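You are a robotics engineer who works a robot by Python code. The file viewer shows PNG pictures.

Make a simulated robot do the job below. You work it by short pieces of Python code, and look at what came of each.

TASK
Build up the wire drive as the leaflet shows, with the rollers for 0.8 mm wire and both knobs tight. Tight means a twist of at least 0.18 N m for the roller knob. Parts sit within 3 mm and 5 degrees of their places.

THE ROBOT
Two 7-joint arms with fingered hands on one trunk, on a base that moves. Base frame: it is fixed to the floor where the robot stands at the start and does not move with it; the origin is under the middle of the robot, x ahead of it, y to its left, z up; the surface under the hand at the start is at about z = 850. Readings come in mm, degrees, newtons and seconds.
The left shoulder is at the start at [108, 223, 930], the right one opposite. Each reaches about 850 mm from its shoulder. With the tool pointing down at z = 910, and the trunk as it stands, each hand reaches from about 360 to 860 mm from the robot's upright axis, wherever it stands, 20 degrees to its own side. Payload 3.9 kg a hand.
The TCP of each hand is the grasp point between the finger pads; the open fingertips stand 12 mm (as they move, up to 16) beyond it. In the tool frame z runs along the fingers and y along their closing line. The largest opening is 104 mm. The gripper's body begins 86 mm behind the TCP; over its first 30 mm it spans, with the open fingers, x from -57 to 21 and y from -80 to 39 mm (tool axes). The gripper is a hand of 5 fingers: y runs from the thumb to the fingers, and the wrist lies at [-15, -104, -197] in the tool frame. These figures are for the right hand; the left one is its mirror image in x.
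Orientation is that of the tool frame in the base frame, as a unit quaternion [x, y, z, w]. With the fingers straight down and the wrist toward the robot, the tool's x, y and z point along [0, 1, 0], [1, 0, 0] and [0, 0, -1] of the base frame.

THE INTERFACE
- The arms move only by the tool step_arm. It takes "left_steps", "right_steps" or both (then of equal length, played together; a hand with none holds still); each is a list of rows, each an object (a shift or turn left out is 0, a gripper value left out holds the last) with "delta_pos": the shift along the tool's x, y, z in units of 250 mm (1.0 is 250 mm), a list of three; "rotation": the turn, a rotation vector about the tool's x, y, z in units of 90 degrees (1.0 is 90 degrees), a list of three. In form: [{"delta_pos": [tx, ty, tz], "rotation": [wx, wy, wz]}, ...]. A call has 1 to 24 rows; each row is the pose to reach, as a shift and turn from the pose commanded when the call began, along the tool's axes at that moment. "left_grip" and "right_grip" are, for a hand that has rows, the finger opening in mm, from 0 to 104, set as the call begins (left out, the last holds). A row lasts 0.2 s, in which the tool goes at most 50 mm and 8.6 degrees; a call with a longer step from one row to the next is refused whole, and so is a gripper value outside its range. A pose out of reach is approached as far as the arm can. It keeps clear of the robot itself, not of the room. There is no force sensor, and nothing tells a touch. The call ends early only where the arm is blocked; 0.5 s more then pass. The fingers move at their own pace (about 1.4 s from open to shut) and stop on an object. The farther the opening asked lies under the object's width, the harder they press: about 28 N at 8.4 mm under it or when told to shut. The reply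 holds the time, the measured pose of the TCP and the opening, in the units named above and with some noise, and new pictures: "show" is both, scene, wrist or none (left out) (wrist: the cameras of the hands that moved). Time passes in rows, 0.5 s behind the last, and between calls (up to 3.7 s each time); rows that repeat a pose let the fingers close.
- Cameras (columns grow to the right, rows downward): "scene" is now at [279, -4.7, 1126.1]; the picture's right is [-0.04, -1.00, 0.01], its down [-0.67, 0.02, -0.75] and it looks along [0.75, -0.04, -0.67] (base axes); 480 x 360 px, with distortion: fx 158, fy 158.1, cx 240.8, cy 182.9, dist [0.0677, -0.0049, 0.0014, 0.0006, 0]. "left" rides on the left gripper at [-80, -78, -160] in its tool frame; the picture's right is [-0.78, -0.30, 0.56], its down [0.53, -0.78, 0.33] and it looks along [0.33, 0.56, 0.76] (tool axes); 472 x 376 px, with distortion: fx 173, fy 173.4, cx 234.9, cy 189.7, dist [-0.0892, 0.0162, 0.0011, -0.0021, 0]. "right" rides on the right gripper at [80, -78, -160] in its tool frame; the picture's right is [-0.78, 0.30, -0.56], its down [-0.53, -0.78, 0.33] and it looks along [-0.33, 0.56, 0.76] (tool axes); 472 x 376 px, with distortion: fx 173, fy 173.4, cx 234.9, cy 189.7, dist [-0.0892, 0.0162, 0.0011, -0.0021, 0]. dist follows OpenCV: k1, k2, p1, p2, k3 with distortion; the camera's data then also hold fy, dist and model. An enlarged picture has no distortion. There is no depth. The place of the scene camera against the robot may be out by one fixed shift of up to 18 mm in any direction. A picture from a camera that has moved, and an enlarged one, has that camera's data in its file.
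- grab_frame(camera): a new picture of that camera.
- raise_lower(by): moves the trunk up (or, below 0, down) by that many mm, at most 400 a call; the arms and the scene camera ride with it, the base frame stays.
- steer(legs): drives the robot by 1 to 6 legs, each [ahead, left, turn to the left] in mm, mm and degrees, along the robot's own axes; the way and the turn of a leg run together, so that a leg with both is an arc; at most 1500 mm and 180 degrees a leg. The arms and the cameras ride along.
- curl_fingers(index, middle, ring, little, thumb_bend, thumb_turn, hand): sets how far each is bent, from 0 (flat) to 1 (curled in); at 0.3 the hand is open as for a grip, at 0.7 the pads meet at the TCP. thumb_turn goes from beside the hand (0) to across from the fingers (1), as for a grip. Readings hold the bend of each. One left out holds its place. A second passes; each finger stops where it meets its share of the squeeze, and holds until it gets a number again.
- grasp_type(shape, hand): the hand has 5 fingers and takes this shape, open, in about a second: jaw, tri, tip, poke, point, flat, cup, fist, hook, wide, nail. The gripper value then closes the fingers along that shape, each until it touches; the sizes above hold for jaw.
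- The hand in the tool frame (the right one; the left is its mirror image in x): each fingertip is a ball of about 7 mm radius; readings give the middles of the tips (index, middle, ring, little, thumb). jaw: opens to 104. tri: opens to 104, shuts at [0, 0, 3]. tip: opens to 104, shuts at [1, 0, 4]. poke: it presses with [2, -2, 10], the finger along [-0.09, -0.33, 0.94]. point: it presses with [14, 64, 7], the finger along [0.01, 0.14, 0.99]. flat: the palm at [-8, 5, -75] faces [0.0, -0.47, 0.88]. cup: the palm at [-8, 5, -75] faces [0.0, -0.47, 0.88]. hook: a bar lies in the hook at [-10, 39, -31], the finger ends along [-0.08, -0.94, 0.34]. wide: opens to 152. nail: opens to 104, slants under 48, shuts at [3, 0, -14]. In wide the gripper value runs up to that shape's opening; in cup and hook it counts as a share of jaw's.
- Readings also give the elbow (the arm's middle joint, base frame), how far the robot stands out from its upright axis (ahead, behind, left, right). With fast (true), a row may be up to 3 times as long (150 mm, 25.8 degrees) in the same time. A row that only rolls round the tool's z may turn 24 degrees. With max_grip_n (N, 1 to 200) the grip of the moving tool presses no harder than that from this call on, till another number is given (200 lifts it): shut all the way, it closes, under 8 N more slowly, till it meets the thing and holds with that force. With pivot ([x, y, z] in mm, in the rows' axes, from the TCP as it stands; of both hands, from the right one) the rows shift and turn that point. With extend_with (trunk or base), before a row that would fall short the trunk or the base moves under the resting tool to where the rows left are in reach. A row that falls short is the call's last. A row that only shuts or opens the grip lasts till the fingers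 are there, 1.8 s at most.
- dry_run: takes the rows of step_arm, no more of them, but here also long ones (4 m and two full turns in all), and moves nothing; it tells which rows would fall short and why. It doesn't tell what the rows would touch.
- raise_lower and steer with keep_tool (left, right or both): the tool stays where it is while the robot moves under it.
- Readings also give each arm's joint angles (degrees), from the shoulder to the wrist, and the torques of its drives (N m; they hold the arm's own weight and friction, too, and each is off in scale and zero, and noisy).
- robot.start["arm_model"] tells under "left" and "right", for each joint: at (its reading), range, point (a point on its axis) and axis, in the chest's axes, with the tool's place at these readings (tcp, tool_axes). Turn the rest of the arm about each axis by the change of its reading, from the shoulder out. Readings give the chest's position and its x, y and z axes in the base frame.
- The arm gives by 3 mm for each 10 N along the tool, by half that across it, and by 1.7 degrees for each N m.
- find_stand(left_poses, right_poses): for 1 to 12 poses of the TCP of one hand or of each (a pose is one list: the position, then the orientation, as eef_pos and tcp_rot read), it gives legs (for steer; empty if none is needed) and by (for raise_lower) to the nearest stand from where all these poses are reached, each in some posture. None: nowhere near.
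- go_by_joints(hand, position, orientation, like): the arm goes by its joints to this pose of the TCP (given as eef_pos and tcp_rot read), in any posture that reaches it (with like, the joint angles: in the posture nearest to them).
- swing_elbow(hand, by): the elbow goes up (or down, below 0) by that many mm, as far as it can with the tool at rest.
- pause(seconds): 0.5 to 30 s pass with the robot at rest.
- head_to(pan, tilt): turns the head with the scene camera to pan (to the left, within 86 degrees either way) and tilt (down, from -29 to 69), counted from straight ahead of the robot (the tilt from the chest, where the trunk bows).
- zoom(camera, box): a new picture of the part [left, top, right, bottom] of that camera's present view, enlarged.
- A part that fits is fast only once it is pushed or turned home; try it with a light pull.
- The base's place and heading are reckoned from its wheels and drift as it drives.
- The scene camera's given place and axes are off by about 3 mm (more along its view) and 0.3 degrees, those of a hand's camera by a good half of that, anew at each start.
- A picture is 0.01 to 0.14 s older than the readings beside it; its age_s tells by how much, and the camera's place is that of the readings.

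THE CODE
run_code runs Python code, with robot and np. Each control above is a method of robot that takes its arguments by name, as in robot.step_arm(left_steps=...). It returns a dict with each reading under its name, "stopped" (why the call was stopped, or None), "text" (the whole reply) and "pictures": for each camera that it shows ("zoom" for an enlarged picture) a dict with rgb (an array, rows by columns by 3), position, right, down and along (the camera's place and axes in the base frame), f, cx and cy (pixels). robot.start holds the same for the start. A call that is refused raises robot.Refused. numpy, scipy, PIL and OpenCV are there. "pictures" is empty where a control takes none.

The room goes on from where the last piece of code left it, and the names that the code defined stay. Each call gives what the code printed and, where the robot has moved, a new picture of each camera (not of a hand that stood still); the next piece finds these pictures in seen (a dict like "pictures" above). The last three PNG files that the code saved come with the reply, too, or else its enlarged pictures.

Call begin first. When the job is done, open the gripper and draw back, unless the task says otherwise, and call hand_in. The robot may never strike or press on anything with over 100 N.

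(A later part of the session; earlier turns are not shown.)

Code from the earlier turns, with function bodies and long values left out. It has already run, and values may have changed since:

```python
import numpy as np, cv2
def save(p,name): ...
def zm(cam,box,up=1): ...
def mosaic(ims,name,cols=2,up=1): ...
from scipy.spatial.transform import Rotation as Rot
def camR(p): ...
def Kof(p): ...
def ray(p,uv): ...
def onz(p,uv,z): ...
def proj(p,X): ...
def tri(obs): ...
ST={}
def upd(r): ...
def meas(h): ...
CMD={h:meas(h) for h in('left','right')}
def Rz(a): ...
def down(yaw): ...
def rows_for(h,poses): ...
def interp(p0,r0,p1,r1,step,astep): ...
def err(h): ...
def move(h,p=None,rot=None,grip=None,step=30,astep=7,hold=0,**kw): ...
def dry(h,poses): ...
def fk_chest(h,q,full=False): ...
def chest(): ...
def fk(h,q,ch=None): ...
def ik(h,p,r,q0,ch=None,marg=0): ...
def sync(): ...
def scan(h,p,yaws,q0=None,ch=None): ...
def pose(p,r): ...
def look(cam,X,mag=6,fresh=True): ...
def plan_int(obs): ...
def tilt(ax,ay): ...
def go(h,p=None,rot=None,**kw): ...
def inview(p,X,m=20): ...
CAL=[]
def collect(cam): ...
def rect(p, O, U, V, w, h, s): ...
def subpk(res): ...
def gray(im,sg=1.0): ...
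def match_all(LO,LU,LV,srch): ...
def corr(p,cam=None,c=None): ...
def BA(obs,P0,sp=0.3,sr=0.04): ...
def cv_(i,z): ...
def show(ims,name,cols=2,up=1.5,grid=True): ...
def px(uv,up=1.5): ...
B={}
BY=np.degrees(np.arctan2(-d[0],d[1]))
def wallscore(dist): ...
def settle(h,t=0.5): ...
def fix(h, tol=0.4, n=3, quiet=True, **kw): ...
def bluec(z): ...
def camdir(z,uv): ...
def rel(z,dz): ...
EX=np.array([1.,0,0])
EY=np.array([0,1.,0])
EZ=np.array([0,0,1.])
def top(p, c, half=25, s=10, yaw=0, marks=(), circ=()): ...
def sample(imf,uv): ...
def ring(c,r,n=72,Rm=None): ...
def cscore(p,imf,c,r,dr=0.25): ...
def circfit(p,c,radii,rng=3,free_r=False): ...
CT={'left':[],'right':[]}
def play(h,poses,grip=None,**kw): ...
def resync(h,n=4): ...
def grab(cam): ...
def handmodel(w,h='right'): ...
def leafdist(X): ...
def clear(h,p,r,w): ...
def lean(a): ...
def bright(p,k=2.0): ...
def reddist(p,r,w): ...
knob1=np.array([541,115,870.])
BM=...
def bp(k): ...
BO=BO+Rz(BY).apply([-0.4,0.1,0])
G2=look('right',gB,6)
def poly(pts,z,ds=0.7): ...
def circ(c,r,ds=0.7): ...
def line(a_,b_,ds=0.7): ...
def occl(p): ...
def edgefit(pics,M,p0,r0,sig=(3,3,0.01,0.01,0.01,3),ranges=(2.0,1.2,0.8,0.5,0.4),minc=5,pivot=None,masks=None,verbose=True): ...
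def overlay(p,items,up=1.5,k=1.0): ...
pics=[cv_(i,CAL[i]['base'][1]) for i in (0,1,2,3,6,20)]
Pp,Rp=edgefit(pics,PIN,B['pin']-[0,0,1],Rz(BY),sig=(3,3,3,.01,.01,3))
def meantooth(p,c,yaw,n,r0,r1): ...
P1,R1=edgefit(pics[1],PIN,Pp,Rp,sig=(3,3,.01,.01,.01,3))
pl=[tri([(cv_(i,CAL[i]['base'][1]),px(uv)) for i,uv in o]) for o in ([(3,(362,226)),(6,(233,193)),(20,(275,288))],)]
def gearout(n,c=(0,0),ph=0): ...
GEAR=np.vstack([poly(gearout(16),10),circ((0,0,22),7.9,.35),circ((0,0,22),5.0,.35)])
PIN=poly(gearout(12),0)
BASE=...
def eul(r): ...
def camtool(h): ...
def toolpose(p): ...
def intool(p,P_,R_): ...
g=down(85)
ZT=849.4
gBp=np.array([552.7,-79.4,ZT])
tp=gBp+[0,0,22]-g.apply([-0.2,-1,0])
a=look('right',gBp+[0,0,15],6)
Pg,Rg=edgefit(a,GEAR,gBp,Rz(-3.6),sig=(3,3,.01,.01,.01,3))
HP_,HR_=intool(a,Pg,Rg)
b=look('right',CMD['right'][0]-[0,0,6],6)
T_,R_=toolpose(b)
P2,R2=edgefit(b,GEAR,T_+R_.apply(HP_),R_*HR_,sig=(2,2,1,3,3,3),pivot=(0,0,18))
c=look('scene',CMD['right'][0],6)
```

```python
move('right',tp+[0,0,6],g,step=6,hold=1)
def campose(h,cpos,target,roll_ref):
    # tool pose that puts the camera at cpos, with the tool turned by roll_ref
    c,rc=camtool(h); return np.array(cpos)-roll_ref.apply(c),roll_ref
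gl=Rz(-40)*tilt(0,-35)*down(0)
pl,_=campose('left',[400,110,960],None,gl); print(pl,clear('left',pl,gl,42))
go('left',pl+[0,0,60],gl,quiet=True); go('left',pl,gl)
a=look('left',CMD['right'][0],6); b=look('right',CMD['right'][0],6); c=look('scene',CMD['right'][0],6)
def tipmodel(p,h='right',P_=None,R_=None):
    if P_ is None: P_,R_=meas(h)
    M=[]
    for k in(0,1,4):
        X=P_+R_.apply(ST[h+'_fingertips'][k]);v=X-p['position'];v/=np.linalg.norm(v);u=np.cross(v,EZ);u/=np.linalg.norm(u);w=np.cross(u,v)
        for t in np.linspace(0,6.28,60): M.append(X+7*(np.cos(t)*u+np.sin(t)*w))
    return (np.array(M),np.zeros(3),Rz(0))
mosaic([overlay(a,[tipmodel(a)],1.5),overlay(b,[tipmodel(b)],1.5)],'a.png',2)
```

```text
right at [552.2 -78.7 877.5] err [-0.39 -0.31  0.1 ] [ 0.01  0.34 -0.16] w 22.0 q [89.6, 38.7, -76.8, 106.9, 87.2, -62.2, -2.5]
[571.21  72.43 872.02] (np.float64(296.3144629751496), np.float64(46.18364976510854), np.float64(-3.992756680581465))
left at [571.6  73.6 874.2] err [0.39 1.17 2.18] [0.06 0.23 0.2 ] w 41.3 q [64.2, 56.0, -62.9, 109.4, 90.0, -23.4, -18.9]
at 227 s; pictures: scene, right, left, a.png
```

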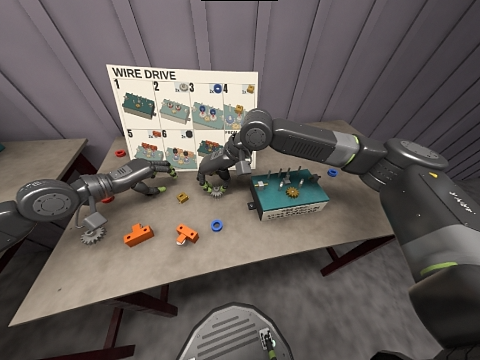

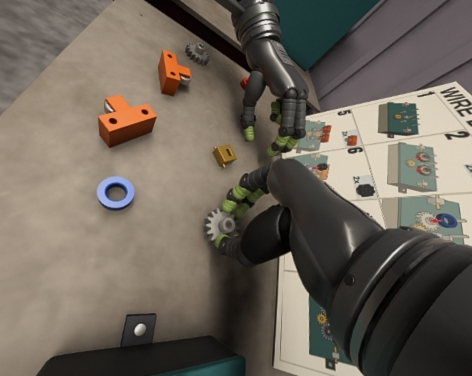

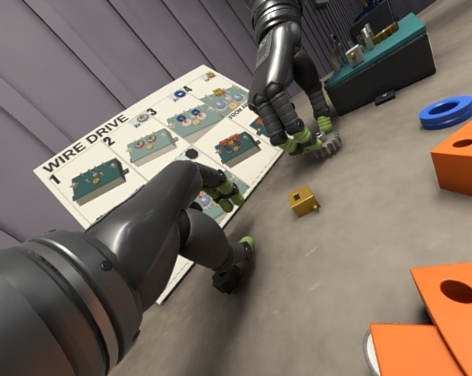

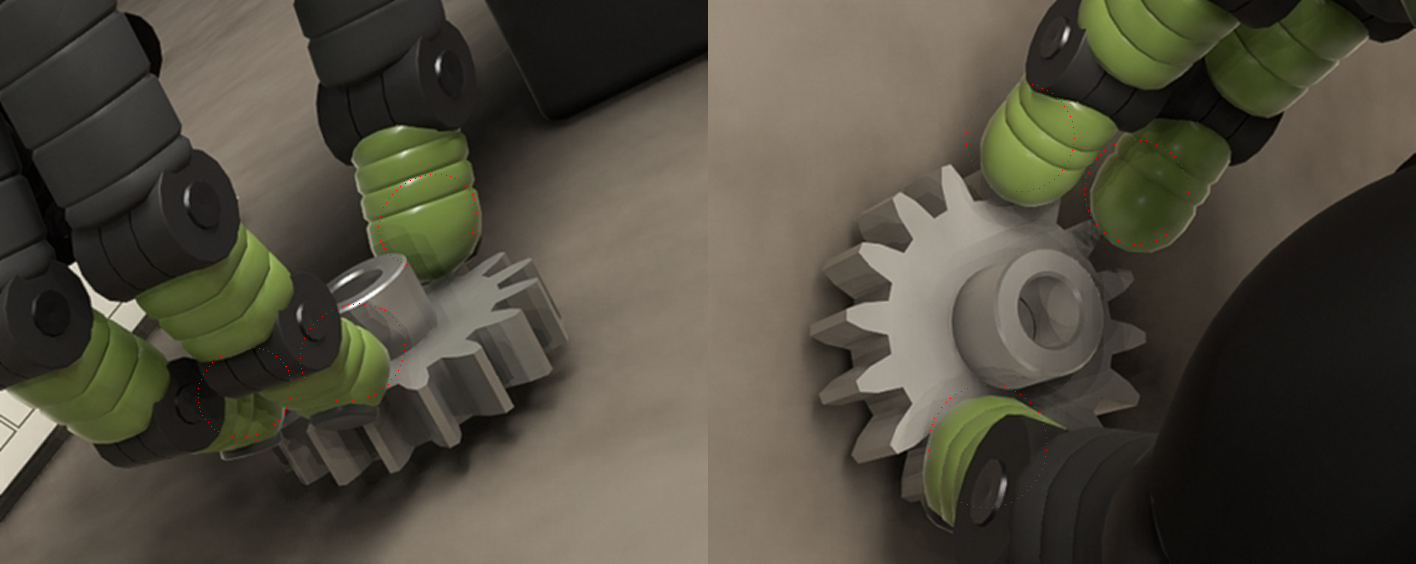

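```python
LA=a;RB=b;SC=c
move('left',CMD['left'][0]+[0,0,70],step=10)
k=look('scene',knob1,6);k2=look('left',knob1,6)
T_,R_=toolpose(RB)
P2,R2=edgefit([LA,RB,SC],GEAR,T_+R_.apply(HP_),R_*HR_,sig=(2,2,3,3,3,3),pivot=(0,0,18));print(P2,eul(R2),'in tool',intool(RB,P2,R2)[0])
GB=np.vstack([GEAR,poly(gearout(16),0)])
mosaic([overlay(LA,[(GB,P2,R2)],1.5),overlay(SC,[(GB,P2,R2),tipmodel(SC)],1.5),overlay(k,[],1.5),overlay(k2,[],1.5)],'a.png',2)
```

```text
left at [572.   70.8 941.2] err [ 0.79 -1.63 -0.82] [0.02 0.33 0.17] w 41.8 q [73.0, 56.5, -61.2, 111.8, 89.2, -30.3, -9.8]
  fit n 1113 of 1602 inl 569 med 0.19 dx [ 0.22  0.13 -0.14  0.43 -0.71 -0.42]
[553.59 -81.65 853.47] [ 0.49 -0.65 -3.86] in tool [-0.98 -2.66 23.65]
at 230 s; pictures: scene, left, a.png
```

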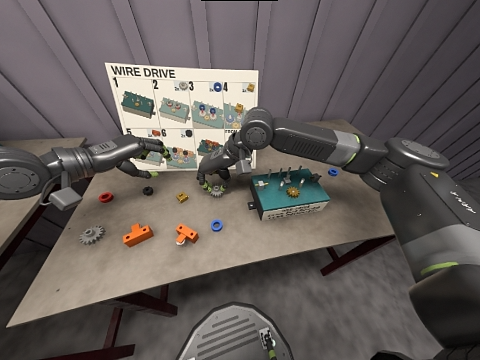

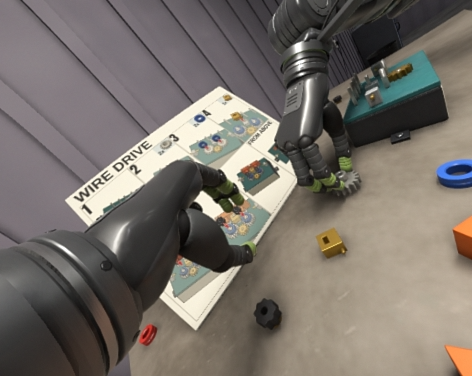

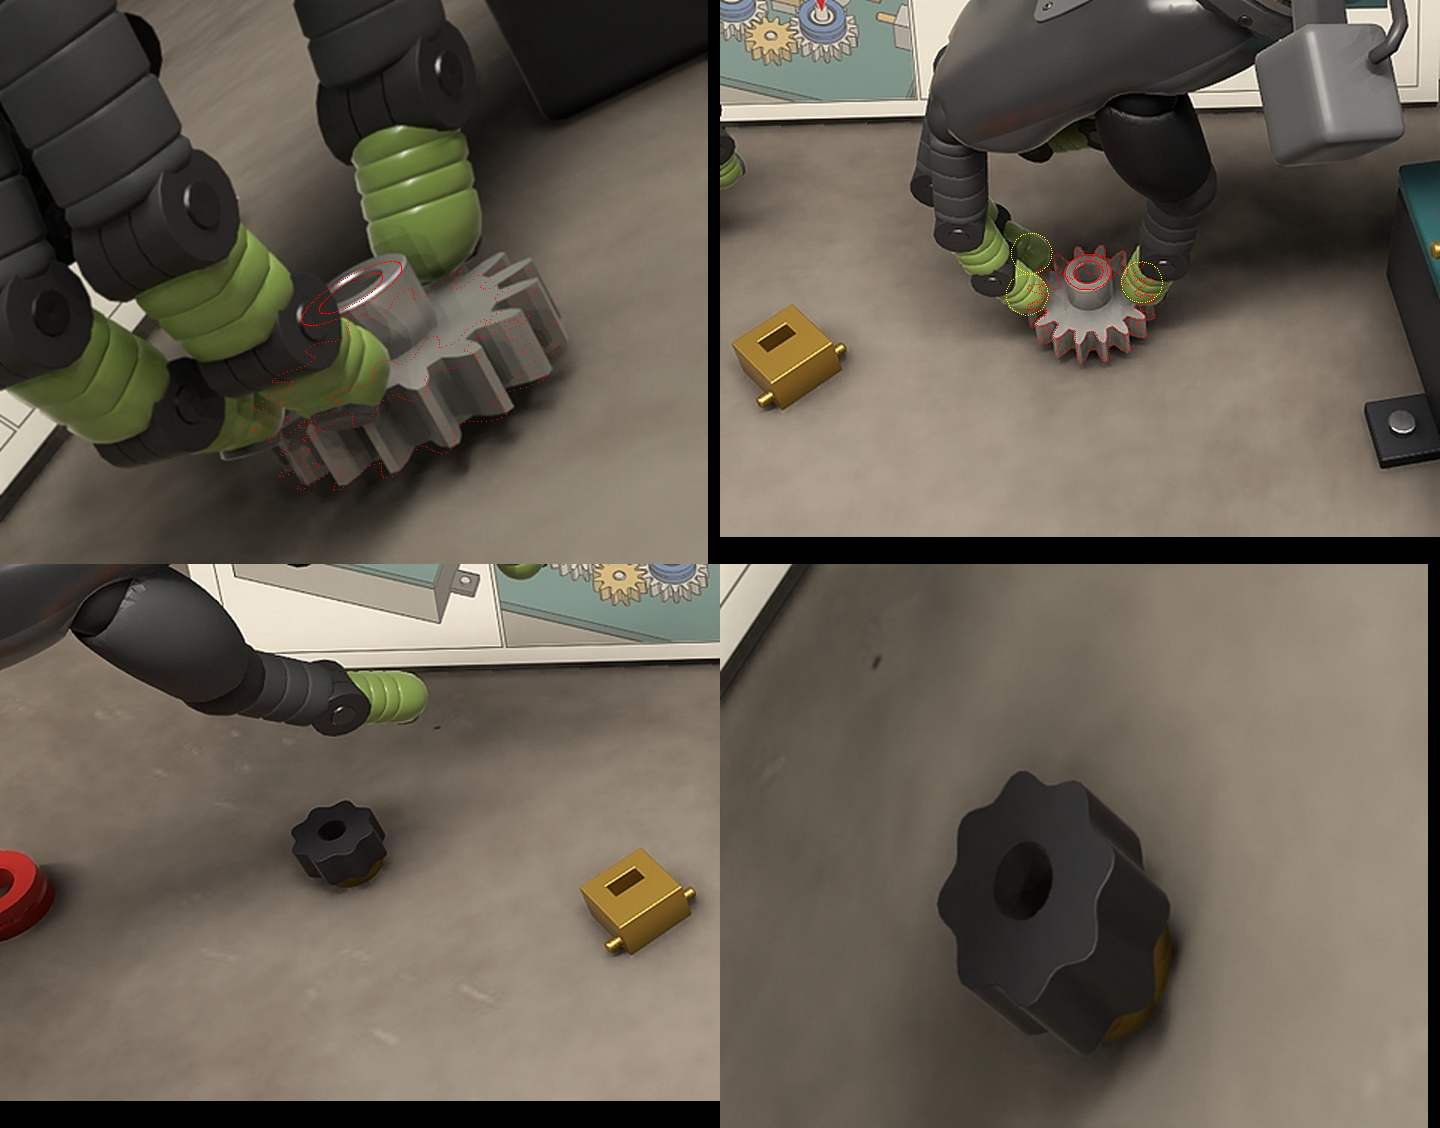

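```python
move('right',tp+[0,0,0.3],g,step=3,hold=1)
move('right',grip=30,hold=2); print(ST['right_fingertips'])
move('right',tp+[0,-1.2,2.2],g,hold=1)
a=look('right',gBp+[0,0,15],6)
Pg,Rg=edgefit(a,GEAR,gBp+[0,-2,0],Rz(-3.6),sig=(3,3,.01,.01,.01,3));print(Pg,eul(Rg),'in tool',intool(a,Pg,Rg)[0])
for w in (20,12,0):
    move('right',grip=w,max_grip_n=12,hold=2); print(ST['right_fingertips'])
b=look('right',gBp+[0,0,15],6);c=look('left',gBp+[0,0,15],6)
Pg,Rg=edgefit(b,GEAR,Pg,Rg,sig=(3,3,.01,.01,.01,3));HP_,HR_=intool(b,Pg,Rg);print(Pg,eul(Rg),'in tool',HP_)
mosaic([overlay(a,[],1.1),overlay(b,[(GEAR,Pg,Rg)],1.1),overlay(c,[],1.1)],'a.png',3)
```

```text
right at [553.6 -78.5 871.5] err [ 1.01 -0.11 -0.2 ] [ 0.12  0.22 -0.16] w 22.3 q [89.1, 38.9, -77.0, 107.1, 86.6, -61.8, -2.4]
right at [552.6 -79.3 871.8] err [ 0.01 -0.91  0.1 ] [ 0.01  0.23 -0.16] w 30.0 q [89.1, 38.9, -77.0, 107.1, 86.6, -61.8, -2.4]
[[8.6, 22.0, 4.2], [-9.1, 22.1, 3.8], [-24.8, -7.1, -55.9], [-36.5, -8.4, -62.0], [-0.5, -23.0, 3.4]]
right at [551.5 -80.  873.8] err [-1.09 -0.41  0.2 ] [ 0.01  0.23 -0.16] w 30.9 q [89.2, 39.0, -76.9, 107.2, 86.8, -62.0, -2.4]
  fit n 460 of 534 inl 374 med 0.09 dx [ 0.91  0.64  0.    0.   -0.   -0.82]
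[553.61 -80.76 849.4 ] [ 0.   -0.   -4.42] in tool [-1.28 -1.78 24.85]
right at [551.7 -80.  873.8] err [-0.89 -0.41  0.2 ] [ 0.01  0.23 -0.16] w 20.3 q [89.2, 39.0, -76.9, 107.2, 86.8, -62.0, -2.4]
[[9.6, 16.5, 4.6], [-9.1, 17.1, 3.7], [-24.3, -6.4, -55.7], [-35.9, -7.8, -61.4], [-0.1, -17.1, 3.3]]
right at [551.6 -79.8 873.9] err [-0.99 -0.21  0.3 ] [ 0.01  0.23 -0.16] w 11.7 q [89.2, 39.0, -76.9, 107.2, 86.8, -62.0, -2.4]
[[9.1, 12.7, 3.8], [-9.4, 13.2, 4.2], [-24.3, -6.4, -55.7], [-37.1, -7.9, -61.9], [0.1, -13.7, 2.4]]
right at [551.6 -80.1 873.4] err [-0.99 -0.51 -0.2 ] [ 0.01  0.23 -0.16] w 9.1 q [89.2, 39.0, -76.9, 107.2, 86.8, -62.0, -2.4]
[[9.5, 11.9, 4.1], [-8.9, 10.4, 3.5], [-23.9, -7.0, -59.9], [-36.2, -7.8, -68.2], [0.1, -11.1, 3.2]]
  fit n 169 of 534 inl 85 med 0.2 dx [ 0.49 -0.12  0.   -0.   -0.    4.92]
[554.09 -80.88 849.4 ] [ 0.  -0.   0.5] in tool [-1.68 -1.84 24.44]
at 236 s; pictures: scene, right, a.png
```

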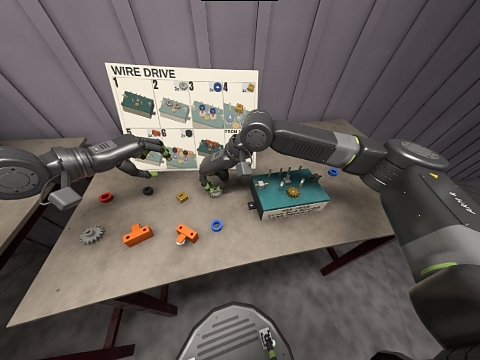

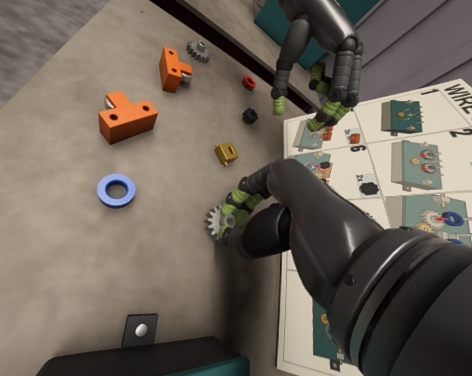

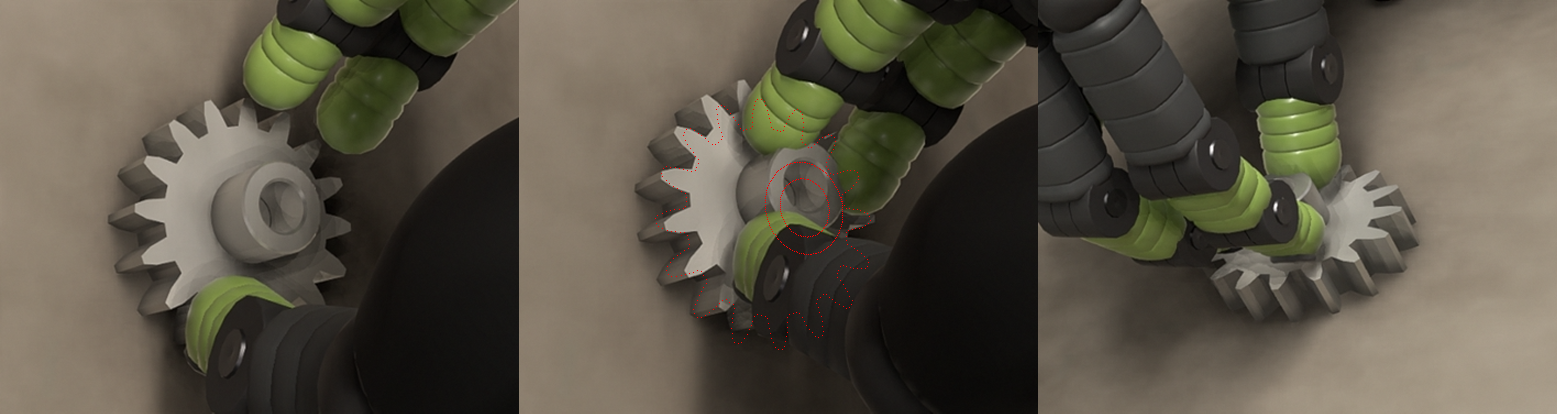

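```python
def best_fit(pics,M,P_,R_,offs,**kw):
    # several starts, keep the one with the most edge support
    pics=[pics] if isinstance(pics,dict) else pics
    ims=[cv2.GaussianBlur(p['rgb'].astype(np.float32),(0,0),0.9) for p in pics];oc=[occl(p) for p in pics];out=[]
    for o in offs:
        r=Rz(o[3])*R_;X=r.apply(M[:,:3])+P_+o[:3];T=r.apply(M[:,3:]);sc=0
        for p,im,m in zip(pics,ims,oc):
            uv=proj(p,X);t=proj(p,X+.1*T)-uv;t/=np.linalg.norm(t,axis=1)[:,None];n=np.c_[-t[:,1],t[:,0]]
            gq=np.linalg.norm(sample(im,uv+1.5*n)-sample(im,uv-1.5*n),axis=1);H,W=m.shape;ui=np.clip(uv.round().astype(int),0,[W-1,H-1])
            sc+=np.sqrt(gq*~m[ui[:,1],ui[:,0]]).sum()
        out.append(sc)
    o=offs[int(np.argmax(out))]
    return edgefit(pics,M,P_+o[:3],Rz(o[3])*R_,ranges=(1.0,0.7,0.5,0.4),**kw)
def grid(r=4,st=0.8,yaws=(0,)): return [np.array([x,y,0,w]) for x in np.arange(-r,r+.01,st) for y in np.arange(-r,r+.01,st) for w in yaws]
Pg,Rg=best_fit(b,GEAR,np.array([553.6,-78.5,ZT]),Rz(-4.4),grid(4,.8,(-4,0,4)),sig=(3,3,.01,.01,.01,3));HP_,HR_=intool(b,Pg,Rg);print(Pg,eul(Rg),'in tool',HP_)
move('right',CMD['right'][0]+[0,0,10],step=4,hold=5); print(ST['right_fingertips'])
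b2=look('right',CMD['right'][0]-[0,0,8],6);T_,R_=toolpose(b2);c=look('left',CMD['right'][0]-[0,0,8],6)
P2,R2=edgefit(b2,GEAR,T_+R_.apply(HP_),R_*HR_,sig=(2,2,1,3,3,3),pivot=(0,0,18));print(P2,eul(R2),'in tool',intool(b2,P2,R2)[0])
mosaic([overlay(b,[(GEAR,Pg,Rg)],1.1),overlay(b2,[(GEAR,P2,R2)],1.1),overlay(c,[(GEAR,P2,R2)],1.1)],'a.png',3)
```

```text
fit n 276 of 534 inl 247 med 0.06 dx [ 0.02  0.04  0.    0.    0.   -1.23]
[553.62 -76.86 849.4 ] [ 0.    0.   -9.63] in tool [-0.86  2.13 24.44]
right at [552.2 -80.4 883.7] err [-0.39 -0.81  0.1 ] [ 0.01  0.23 -0.16] w 6.3 q [90.1, 39.0, -76.1, 107.2, 87.8, -63.0, -2.3]
[[9.1, 11.4, 4.1], [-9.1, 9.1, 4.0], [-24.3, -3.2, -65.1], [-36.6, -6.4, -70.0], [-0.9, -9.8, 3.5]]
  fit n 262 of 534 inl 235 med 0.05 dx [-0.25  0.35 -0.27 -1.97  0.03  5.08]
[553.74 -77.96 858.19] [-1.93 -0.2  -4.56] in tool [-0.66  1.83 24.7 ]
at 238 s; pictures: scene, right, a.png
```

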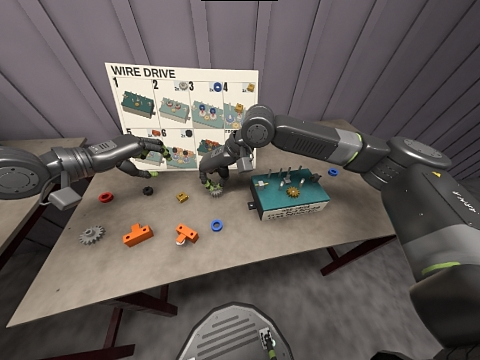

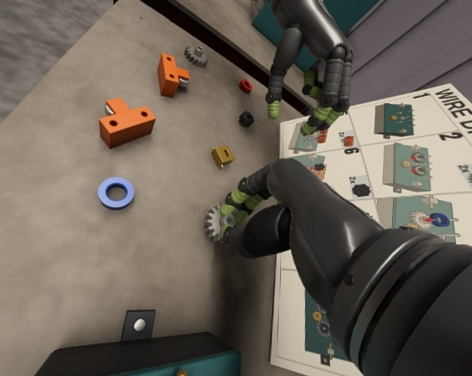

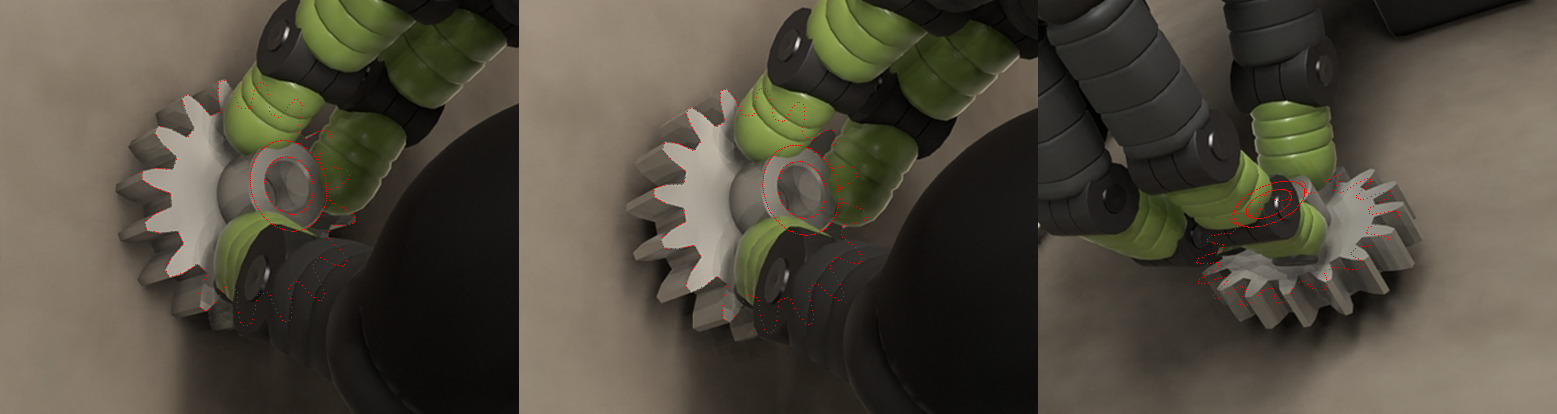

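```python
def track(M,pivot,sig=(2,2,1,3,3,3),mag=6,h='right',verbose=False,off=(0,0,0)):
    global HP_,HR_
    P_,R_=CMD[h]; z=look(h,P_+R_.apply(HP_+HR_.apply(pivot))+off,mag);T_,R_=toolpose(z)
    P2,R2=edgefit(z,M,T_+R_.apply(HP_),R_*HR_,sig=sig,pivot=pivot,verbose=verbose,ranges=(1.2,.8,.5,.4))
    HP_,HR_=intool(z,P2,R2); return z,P2,R2
HP_,HR_=intool(b2,P2,R2)
for i in range(4):
    upd(robot.pause(seconds=4)); z,P2,R2=track(GEAR,(0,0,18)); print(ST['right_width'],HP_,eul(R2),ST['right_fingertips'])
mosaic([overlay(z,[(GEAR,P2,R2)],1.1)],'a.png',1)
```

```text
7.0 [-0.56  1.91 24.82] [-1.4   1.08 -5.24] [[7.3, 11.1, 3.6], [-9.3, 9.3, 3.0], [-24.3, -3.2, -65.1], [-36.6, -6.4, -70.0], [-0.9, -9.8, 3.5]]
6.3 [ 0.42  1.43 24.92] [-1.43  2.03 -3.73] [[9.2, 10.9, 3.5], [-8.0, 9.6, 3.7], [-24.3, -3.2, -65.1], [-36.6, -6.4, -70.0], [0.3, -11.0, 2.3]]
6.6 [ 0.74  1.56 25.01] [-1.21  2.01 -5.76] [[9.2, 10.9, 3.5], [-8.0, 9.6, 3.7], [-24.3, -3.2, -65.1], [-36.6, -6.4, -70.0], [0.3, -11.0, 2.3]]
5.7 [ 0.59  1.41 24.94] [-0.94  2.2  -4.52] [[9.2, 10.9, 3.5], [-8.0, 9.6, 3.7], [-24.3, -3.2, -65.1], [-36.6, -6.4, -70.0], [0.3, -11.0, 2.3]]
at 254 s; pictures: scene, a.png
```

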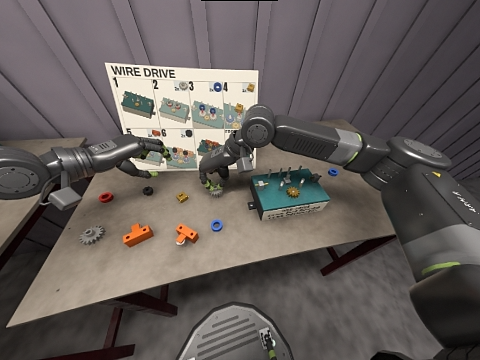

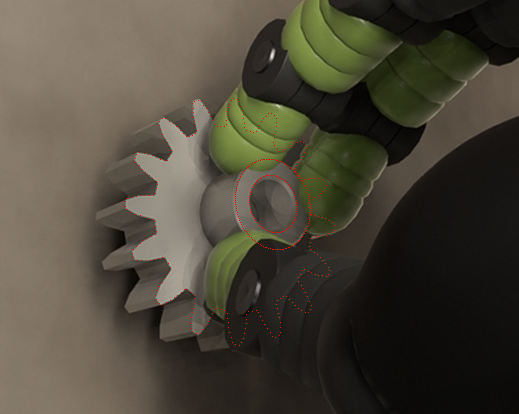

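```python
move('right',CMD['right'][0]+[0,0,-6],step=3,hold=1)
move('right',grip=4,max_grip_n=200,hold=3); print(ST['right_fingertips'])
for i in range(6):
    z,P2,R2=track(GEAR,(0,0,18)); print(ST['right_width'],HP_,eul(R2),P2[2],ST['right_fingertips'][:2],ST['right_fingertips'][4]); upd(robot.pause(seconds=2))
mosaic([overlay(z,[(GEAR,P2,R2)],1.1)],'a.png',1)
```

```text
right at [553.9 -79.9 876.3] err [ 1.31 -0.31 -1.3 ] [ 0.01  0.34 -0.16] w 5.7 q [89.4, 39.1, -76.4, 107.1, 87.2, -62.4, -2.7]
right at [553.9 -79.9 876.7] err [ 1.31 -0.31 -0.9 ] [ 0.01  0.23 -0.16] w 6.7 q [89.4, 39.1, -76.4, 107.1, 87.2, -62.5, -2.7]
[[9.2, 10.9, 3.5], [-9.0, 8.6, 4.1], [-24.3, -3.2, -65.1], [-36.6, -6.4, -70.0], [0.3, -11.0, 2.3]]
6.7 [ 0.    1.22 24.99] [-2.16  0.83 -6.21] 851.8183793964655 [[9.2, 10.9, 3.5], [-9.0, 8.6, 4.1]] [0.3, -11.0, 2.3]
6.2 [-0.52  0.97 25.42] [-0.4  -0.61 -6.76] 851.3692009129572 [[9.2, 10.9, 3.5], [-8.1, 10.2, 4.0]] [0.8, -13.1, 3.0]
6.5 [-0.15  1.11 25.24] [-1.67  0.71 -6.91] 851.5577353513511 [[9.2, 10.9, 3.5], [-9.3, 9.3, 3.2]] [-0.3, -10.9, 3.2]
5.9 [-0.1   0.93 25.34] [-2.66  0.47 -6.6 ] 851.4592963733511 [[9.2, 10.9, 3.5], [-9.2, 9.7, 3.9]] [-0.4, -12.0, 2.9]
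6.8 [-0.47  0.85 25.38] [-1.12  0.19 -5.29] 851.4146894581514 [[9.2, 10.9, 3.5], [-9.2, 9.7, 3.9]] [-0.4, -12.0, 2.9]
5.2 [ 0.28  1.22 25.5 ] [-1.29  1.12 -5.87] 851.2940885857984 [[9.2, 10.9, 3.5], [-8.1, 8.8, 4.4]] [0.1, -11.0, 2.5]
at 268 s; pictures: scene, right, a.png
```

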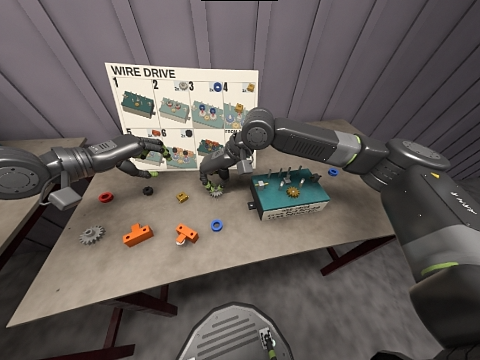

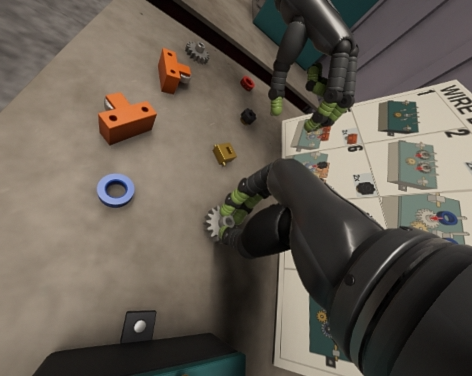

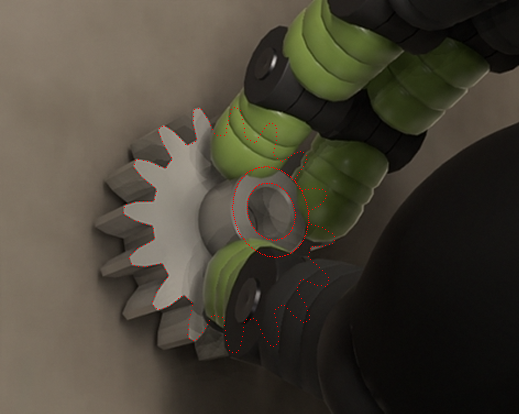

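```python
move('right',CMD['right'][0]+[0,0,-2.2],step=3,hold=1,quiet=True)
move('right',grip=40,hold=2,quiet=True)
z=look('right',gBp+[0,0,15],6)
Pg,Rg=best_fit(z,GEAR,np.r_[P2[:2],ZT],Rz(-6),grid(2.4,.8,(-4,0,4)),sig=(3,3,.01,.01,.01,3));print(Pg,eul(Rg),intool(z,Pg,Rg)[0])
gy=eul(Rg)[2]
# thumb opposite a gap or a tooth?
print('thumb dir vs teeth',((85+180-gy)%22.5))
tp=np.r_[Pg[:2],ZT+20.6]-g.apply([-0.2,-1,0])
move('right',tp,g,step=3,hold=1)
move('right',grip=0,max_grip_n=12,hold=2); print(ST['right_fingertips'])
z0=look('right',gBp+[0,0,15],6)
Pg,Rg=best_fit(z0,GEAR,Pg,Rg,grid(3.2,.8,(-4,0,4)),sig=(3,3,.01,.01,.01,3));HP_,HR_=intool(z0,Pg,Rg);print(Pg,eul(Rg),HP_)
move('right',tp+[0,0,7],g,step=3,hold=1)
for i in range(6):
    z,P2,R2=track(GEAR,(0,0,10)); print(ST['right_width'],HP_,eul(R2),P2[2],ST['right_fingertips'][:2],ST['right_fingertips'][4]); upd(robot.pause(seconds=3))
c=look('left',CMD['right'][0]-[0,0,8],6)
mosaic([overlay(z,[(GEAR,P2,R2)],1.1),overlay(c,[],1.1)],'a.png',2)
```

```text
fit n 487 of 534 inl 376 med 0.06 dx [ 0.32 -0.22 -0.    0.    0.   -0.89]
[551.47 -79.1  849.4 ] [ 0.    0.   -6.89] [ 0.26  0.89 25.53]
thumb dir vs teeth 1.8899559616739339
right at [551.4 -78.1 869.8] err [ 0.05 -0.02 -0.2 ] [ 0.01  0.23 -0.16] w 40.6 q [88.6, 39.0, -76.8, 107.3, 86.1, -61.8, -2.4]
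right at [552.2 -79.2 870.8] err [ 0.85 -1.12  0.8 ] [ 0.12  0.22 -0.16] w 29.0 q [88.7, 38.9, -76.7, 107.2, 86.3, -61.8, -2.5]
[[8.7, 20.4, 4.0], [-8.1, 20.7, 3.4], [-25.6, -4.3, -62.3], [-35.7, -6.8, -67.0], [0.2, -21.3, 1.8]]
  fit n 420 of 534 inl 315 med 0.07 dx [ 0.48  0.32 -0.    0.   -0.    2.01]
[554.34 -80.38 849.4 ] [ 0.    0.   -8.88] [-1.48 -0.9  21.75]
right at [551.7 -77.6 878. ] err [0.35 0.48 1.  ] [ 0.12  0.22 -0.16] w 16.9 q [89.3, 38.7, -76.3, 107.3, 86.8, -62.5, -2.0]
16.9 [-1.46 -0.76 21.74] [ 0.25 -0.34 -9.36] 856.9926885375899 [[7.8, 13.8, 3.5], [-9.0, 12.0, 1.3]] [1.1, -9.6, 0.8]
10.8 [-2.6  -0.82 21.99] [ -0.1   -3.74 -10.39] 857.1057831780117 [[9.4, 11.9, 3.6], [-8.8, 11.2, 3.8]] [1.4, -10.1, 2.2]
10.8 [-2.56 -0.67 22.06] [  0.3   -3.93 -10.87] 857.0336158901209 [[9.4, 11.9, 3.6], [-8.8, 11.2, 3.8]] [1.4, -10.1, 2.2]
11.3 [-2.89 -0.91 22.36] [  0.41  -4.32 -11.73] 856.5926521251668 [[8.6, 12.8, 3.6], [-8.7, 9.5, 4.5]] [2.1, -10.5, 2.3]
11.3 [-3.02 -0.94 22.55] [  0.19  -4.65 -12.13] 856.407518704174 [[8.6, 12.8, 3.6], [-8.7, 9.5, 4.5]] [2.1, -10.5, 2.3]
11.3 [-3.27 -0.62 22.69] [  0.65  -4.51 -11.71] 856.2343163617969 [[8.6, 12.8, 3.6], [-9.3, 10.2, 3.1]] [1.3, -10.4, 1.6]
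at 293 s; pictures: scene, right, a.png
```

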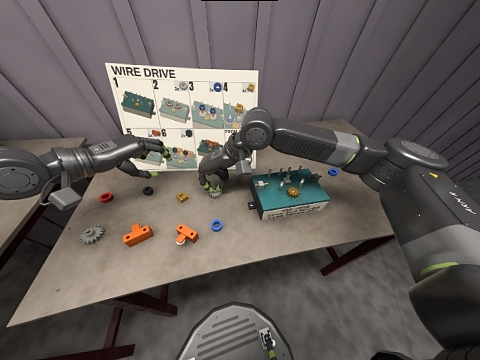

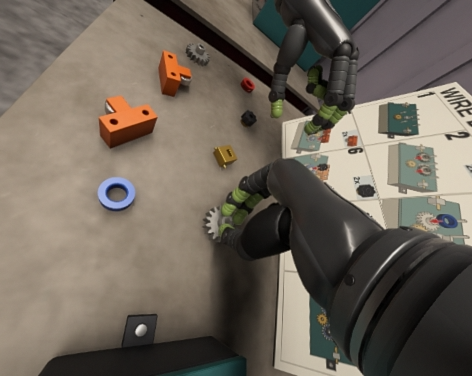

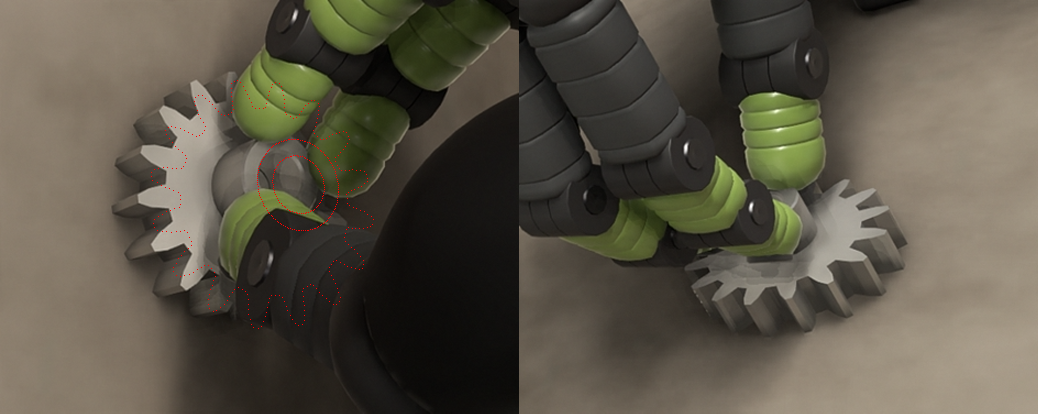

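```python
P3,R3=best_fit([z,c],GEAR,np.array([553.5,-79.5,ZT]),Rz(-8),grid(4,.8,(-6,-2,2,6)),sig=(3,3,3,3,3,3),pivot=(0,0,10));print(P3,eul(R3))
move('right',grip=30,hold=2,quiet=True)
z2=look('right',gBp+[0,0,15],6)
Pg,Rg=best_fit(z2,GEAR,np.r_[P3[:2],ZT],Rz(eul(R3)[2]),grid(2.4,.8,(-4,0,4)),sig=(3,3,.01,.01,.01,3));print(Pg,eul(Rg),intool(z2,Pg,Rg)[0])
mosaic([overlay(z,[(GEAR,P3,R3)],1.1),overlay(z2,[(GEAR,Pg,Rg)],1.1)],'a.png',2)
# obstacles for later moves
OBST={'gearA':(410,201,23,872),'arm1':(410,100,36,882),'arm2':(410,-35,36,882),'blue1':(438,-92,15,862),'guide':(527,21,20,868),'knob1':(541,115,13,870),'blue2':(663,-490,15,862),'knob2':(742,-502,13,870),'redA':(520,232,15,862),'redB':(722,295,15,862)}
def obst(h,p,r,w,skip=()):
    S=handmodel(w,h);X=r.apply(S[:,:3])+p;o={}
    for k,(x,y,rr,zt) in OBST.items():
        if k not in skip: o[k]=(np.hypot(np.maximum(np.linalg.norm(X[:,:2]-[x,y],axis=1)-rr,0),np.maximum(X[:,2]-zt,0))-S[:,3]).min()
    if 'base' not in skip:
        L=Rz(-BY).apply(X-BO);d=np.maximum(np.maximum(np.array([-55,-96,-95])-L,L-np.array([71,96,3])),0);o['base']=(np.linalg.norm(d,axis=1)-S[:,3]).min()
    o['wall'],o['leaflet'],tb=clear(h,p,r,w)
    if 'table' not in skip:o['table']=tb
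    ho='left' if h=='right' else 'right';S2=handmodel(ST[ho+'_width'],ho);X2=CMD[ho][1].apply(S2[:,:3])+CMD[ho][0]
    o['other hand']=(np.linalg.norm(X[:,None]-X2[None],axis=2)-S[:,3,None]-S2[None,:,3]).min()
    k=min(o,key=o.get);return round(float(o[k]),1),k
def go(h,p=None,rot=None,skip=(),margin=12,**kw):
    p=CMD[h][0] if p is None else np.array(p,float); rot=CMD[h][1] if rot is None else rot
    w=max(ST[h+'_width'],kw.get('grip') or 0)
    o0=obst(h,*CMD[h],w,skip)[0]
    o=min(obst(h,pp,rr,w,skip) for pp,rr in interp(*CMD[h],p,rot,12,5))
    if o[0]<min(margin,o0-0.5): print('NOT MOVED: too near',o); return False
    t=dry(h,[(p,rot)])
    if 'every row is in reach' not in t: print('NOT MOVED:',t.split('\n')[0]); return False
    move(h,p,rot,**kw); return True
```

```text
fit n 388 of 1068 inl 172 med 0.23 dx [-0.82  0.77  0.8   3.3   0.23  1.89]
[548.64 -75.75 850.22] [ 3.29  0.29 -0.1 ]
  fit n 450 of 534 inl 335 med 0.07 dx [-0.04 -0.06 -0.    0.   -0.    0.8 ]
[551.   -75.81 849.4 ] [ 0.  -0.   4.7] [-0.97  2.23 27.25]
at 294 s; pictures: scene, right, a.png
```

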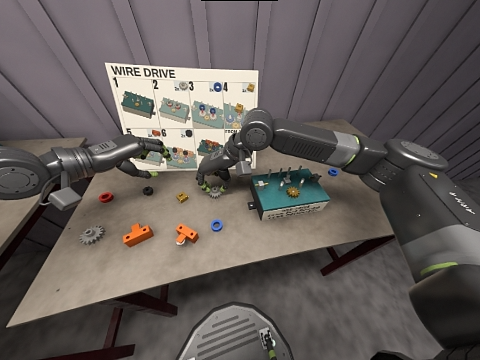

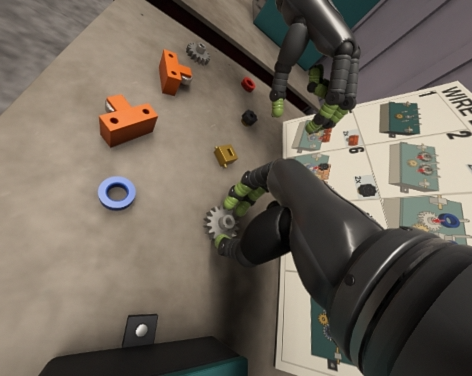

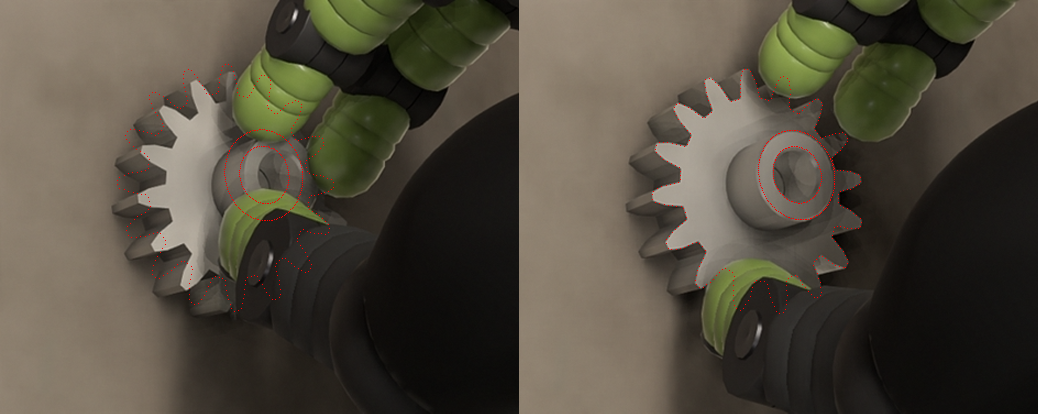

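```python
gBp=Pg.copy(); gy=eul(Rg)[2]
tp=np.r_[gBp[:2],ZT+22.8]-g.apply([-0.3,1.3,0])
move('right',tp+[0,0,9],g,step=3,grip=18,hold=2)
z=look('right',gBp+[0,0,15],6);Pg,Rg=edgefit(z,GEAR,gBp,Rz(gy),sig=(3,3,.01,.01,.01,3));print(intool(z,Pg,Rg)[0])
move('right',tp,g,step=3,hold=1);print(ST['right_fingertips'])
z=look('right',gBp+[0,0,15],6);Pg,Rg=edgefit(z,GEAR,gBp,Rz(gy),sig=(3,3,.01,.01,.01,3));print(intool(z,Pg,Rg)[0])
move('right',grip=0,max_grip_n=12,hold=2); print(ST['right_fingertips'])
z0=look('right',gBp+[0,0,15],6)
Pg,Rg=best_fit(z0,GEAR,Pg,Rg,grid(2.4,.8,(-6,-3,0,3,6)),sig=(3,3,.01,.01,.01,3));HP_,HR_=intool(z0,Pg,Rg);print(Pg,eul(Rg),HP_)
move('right',tp+[0,0,6],g,step=3,hold=1)
for i in range(3):
    z,P2,R2=track(GEAR,(0,0,18),verbose=True); print(ST['right_width'],HP_,eul(R2),P2[2],ST['right_fingertips'][:2],ST['right_fingertips'][4]); upd(robot.pause(seconds=1))
mosaic([overlay(z0,[(GEAR,Pg,Rg)],1.1),overlay(z,[(GEAR,P2,R2)],1.1)],'a.png',2)
```

```text
right at [549.7 -76.8 880.9] err [-0.89  0.28 -0.3 ] [ 0.01  0.23 -0.16] w 16.5 q [89.7, 38.6, -76.0, 107.4, 87.1, -63.0, -1.8]
  fit n 411 of 534 inl 310 med 0.07 dx [ 1.1  -1.15 -0.    0.    0.    0.04]
[-1.54  1.14 31.46]
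right at [552.2 -78.7 872.6] err [ 1.61 -1.62  0.4 ] [ 0.12  0.22 -0.16] w 15.9 q [89.5, 38.8, -77.4, 107.2, 86.7, -61.5, -2.1]
[[7.9, 16.2, 3.6], [-8.3, 16.5, 4.1], [-25.1, -6.3, -55.0], [-36.3, -7.9, -61.1], [0.1, -17.0, 2.8]]
  fit n 367 of 534 inl 266 med 0.08 dx [ 1.16 -0.67 -0.    0.   -0.   -0.09]
[-0.8  1.  23.6]
right at [551.7 -79.  872.5] err [ 1.11 -1.92  0.3 ] [ 0.13  0.34 -0.16] w 7.1 q [89.5, 38.8, -77.4, 107.3, 86.7, -61.5, -2.1]
[[9.3, 10.7, 4.3], [-8.3, 10.6, 4.4], [-24.7, -6.7, -61.0], [-36.1, -7.1, -67.9], [-0.2, -12.3, 2.5]]
  fit n 247 of 534 inl 206 med 0.05 dx [ 0.06  0.88 -0.    0.   -0.    1.5 ]
[552.22 -77.2  849.4 ] [ 0.   -0.    6.11] [-1.36  0.72 23.47]
right at [552.6 -77.8 876.6] err [ 2.01 -0.72 -1.6 ] [ 0.01  0.23 -0.16] w 6.9 q [90.0, 38.8, -77.1, 107.2, 87.2, -62.0, -2.0]
  fit n 272 of 534 inl 241 med 0.05 dx [ 0.12  0.35 -0.66 -0.51 -0.68  0.28]
6.9 [-1.68  0.95 24.12] [-0.62 -0.56  6.42] 854.1555691062434 [[8.6, 9.9, 4.2], [-8.3, 10.6, 4.4]] [-0.2, -12.3, 2.5]
  fit n 268 of 534 inl 241 med 0.06 dx [ 0.16  0.12 -0.36  0.08  0.26  0.07]
6.9 [-1.75  1.1  24.48] [-0.52 -0.32  6.48] 853.9041449281598 [[8.6, 9.9, 4.2], [-8.3, 10.6, 4.4]] [-0.2, -12.3, 2.5]
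  fit n 264 of 534 inl 240 med 0.06 dx [ 0.09  0.09 -0.2   0.08  0.09  0.09]
6.9 [-1.79  1.22 24.68] [-0.42 -0.24  6.57] 853.6029180497081 [[8.6, 9.9, 4.2], [-8.3, 10.6, 4.4]] [-0.2, -12.3, 2.5]
at 302 s; pictures: scene, right, a.png
```

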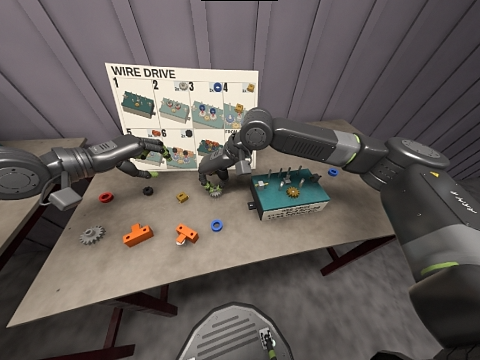

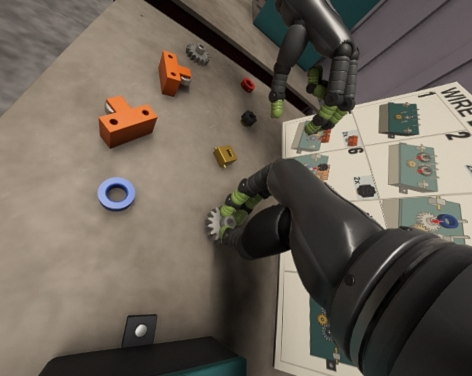

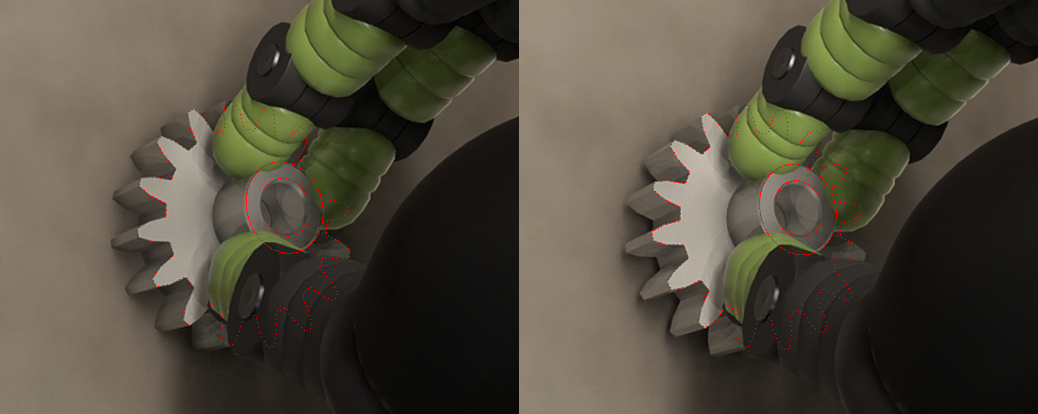

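```python
def vismask(p,cyl=(),hands=('right',),grow=1.5):
    def f(X,uv):
        o=p['position'];d=X-o;L=np.linalg.norm(d,axis=1);v=d/L[:,None];ok=np.ones(len(X),bool)
        for h in hands:
            S=handmodel(ST[h+'_width'],h)
            if p['cam']==h: S=S[:-4]
            Cc=CMD[h][1].apply(S[:,:3])+CMD[h][0]-o;t=v@Cc.T;dd=np.sqrt(np.maximum((Cc**2).sum(1)[None]-t**2,0))
            ok&=~((dd<S[:,3]+grow)&(t>0)&(t<L[:,None]-3)).any(1)
        for c,r,z0,z1 in cyl:
            for zz in np.linspace(z0,z1,6):
                t=(zz-o[2])/v[:,2];Q=o+v*t[:,None];ok&=~((np.linalg.norm(Q[:,:2]-np.array(c)[:2],axis=1)<r+grow)&(t<L-0.5)&(t>0))
        return ok
    return f
def basefit(p,cyl,M=None,verbose=True,sz=0.6):
    M=BASE if M is None else M
    return edgefit(p,M,BO,Rz(BY),sig=(2,2,sz,.01,.01,.2),masks=[vismask(p,cyl)],verbose=verbose,ranges=(1.6,1.0,.6,.4))
def partpose(h='right'): return CMD[h][0]+CMD[h][1].apply(HP_),CMD[h][1]*HR_
def put(Pt,Rt,h='right',fn=None,**kw):
    r=Rt*HR_.inv(); return (fn or move)(h,np.array(Pt)-r.apply(HP_),r,**kw)
tgtyaw=BY-2.0
move('right',CMD['right'][0]+[0,0,25],step=10,quiet=True); go('right',[548,-100,995],step=25,quiet=True,skip=('base',))
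sR=bp('sR'); 
ok=put(sR+[0,0,22],Rz(tgtyaw),fn=go,step=30,skip=('base',)); print(ok)
put(sR+[0,0,5],Rz(tgtyaw),step=8)
pl,_=campose('left',[400,-60,1030],None,gl); print(pl,obst('left',pl,gl,42))
go('left',pl,gl,quiet=True)
def gearcheck(key,lefton=True):
    z,P2,R2=track(GEAR,(0,0,18),verbose=True)
    cyl=[(P2,23,P2[2],P2[2]+10),(P2,8,P2[2],P2[2]+22)]
    zb=look('right',bp((5,0,-10)),3,False);Pb,Rb=basefit(zb,cyl)
    S_=Pb+Rb.apply(BM[key]);print('right cam: gear-shaft',P2-S_,'tilt',eul(R2),'intool',HP_)
    ims=[overlay(z,[(GEAR,P2,R2),(BASE,Pb,Rb)],1.4),overlay(zb,[(GEAR,P2,R2),(BASE,Pb,Rb)],1.4)]
    for cam in ('scene','left')[:1+lefton]:
        c=look(cam,(P2+bp((0,0,-15)))/2,6);Pc,Rc_=basefit(c,cyl,verbose=False,sz=0.3)
        c2=dict(c);c2['position']=c['position']+Pb-Pc
        P3,R3=edgefit(c2,GEAR,P2,R2,sig=(2,2,.3,.01,.01,.5),pivot=(0,0,12),masks=[vismask(c2)],verbose=False,ranges=(1.5,1,.6))
        print(cam,'gear-shaft',P3-S_,'base shift',Pb-Pc);ims.append(overlay(c2,[(GEAR,P2,R2),(BASE,Pb,Rb)],1.4))
    mosaic(ims,'a.png',2);return P2-S_,R2
d,R2=gearcheck('sR')
```

```text
right at [ 538.6 -326.3  989.1] err [ 1.55 -0.57 -0.85] [ 0.    0.15 -0.09] w 5.2 q [91.7, 75.6, -59.0, 112.0, 119.7, -82.6, -32.8]
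True
right at [ 538.5 -325.   972.9] err [ 1.45  0.73 -0.05] [-0.11  0.15 -0.08] w 5.2 q [89.6, 76.4, -59.6, 113.2, 118.7, -80.4, -33.7]
[571.06 -97.93 941.88] (57.8, 'base')
  fit n 252 of 534 inl 219 med 0.04 dx [-0.15 -0.16 -0.14  0.41  1.51  2.02]
  fit n 195 of 426 inl 180 med 0.06 dx [ 1.25 -0.41  0.31 -0.    0.    0.  ]
right cam: gear-shaft [ 0.66 -0.18  4.04] tilt [ 0.57  1.73 13.21] intool [-1.17  1.17 24.82]
scene gear-shaft [ 0.52 -1.22  4.06] base shift [ 1.27 -0.4   0.36]
left gear-shaft [ 1.72 -1.66  4.17] base shift [1.26 1.08 0.15]
at 310 s; pictures: scene, right, left, a.png
```

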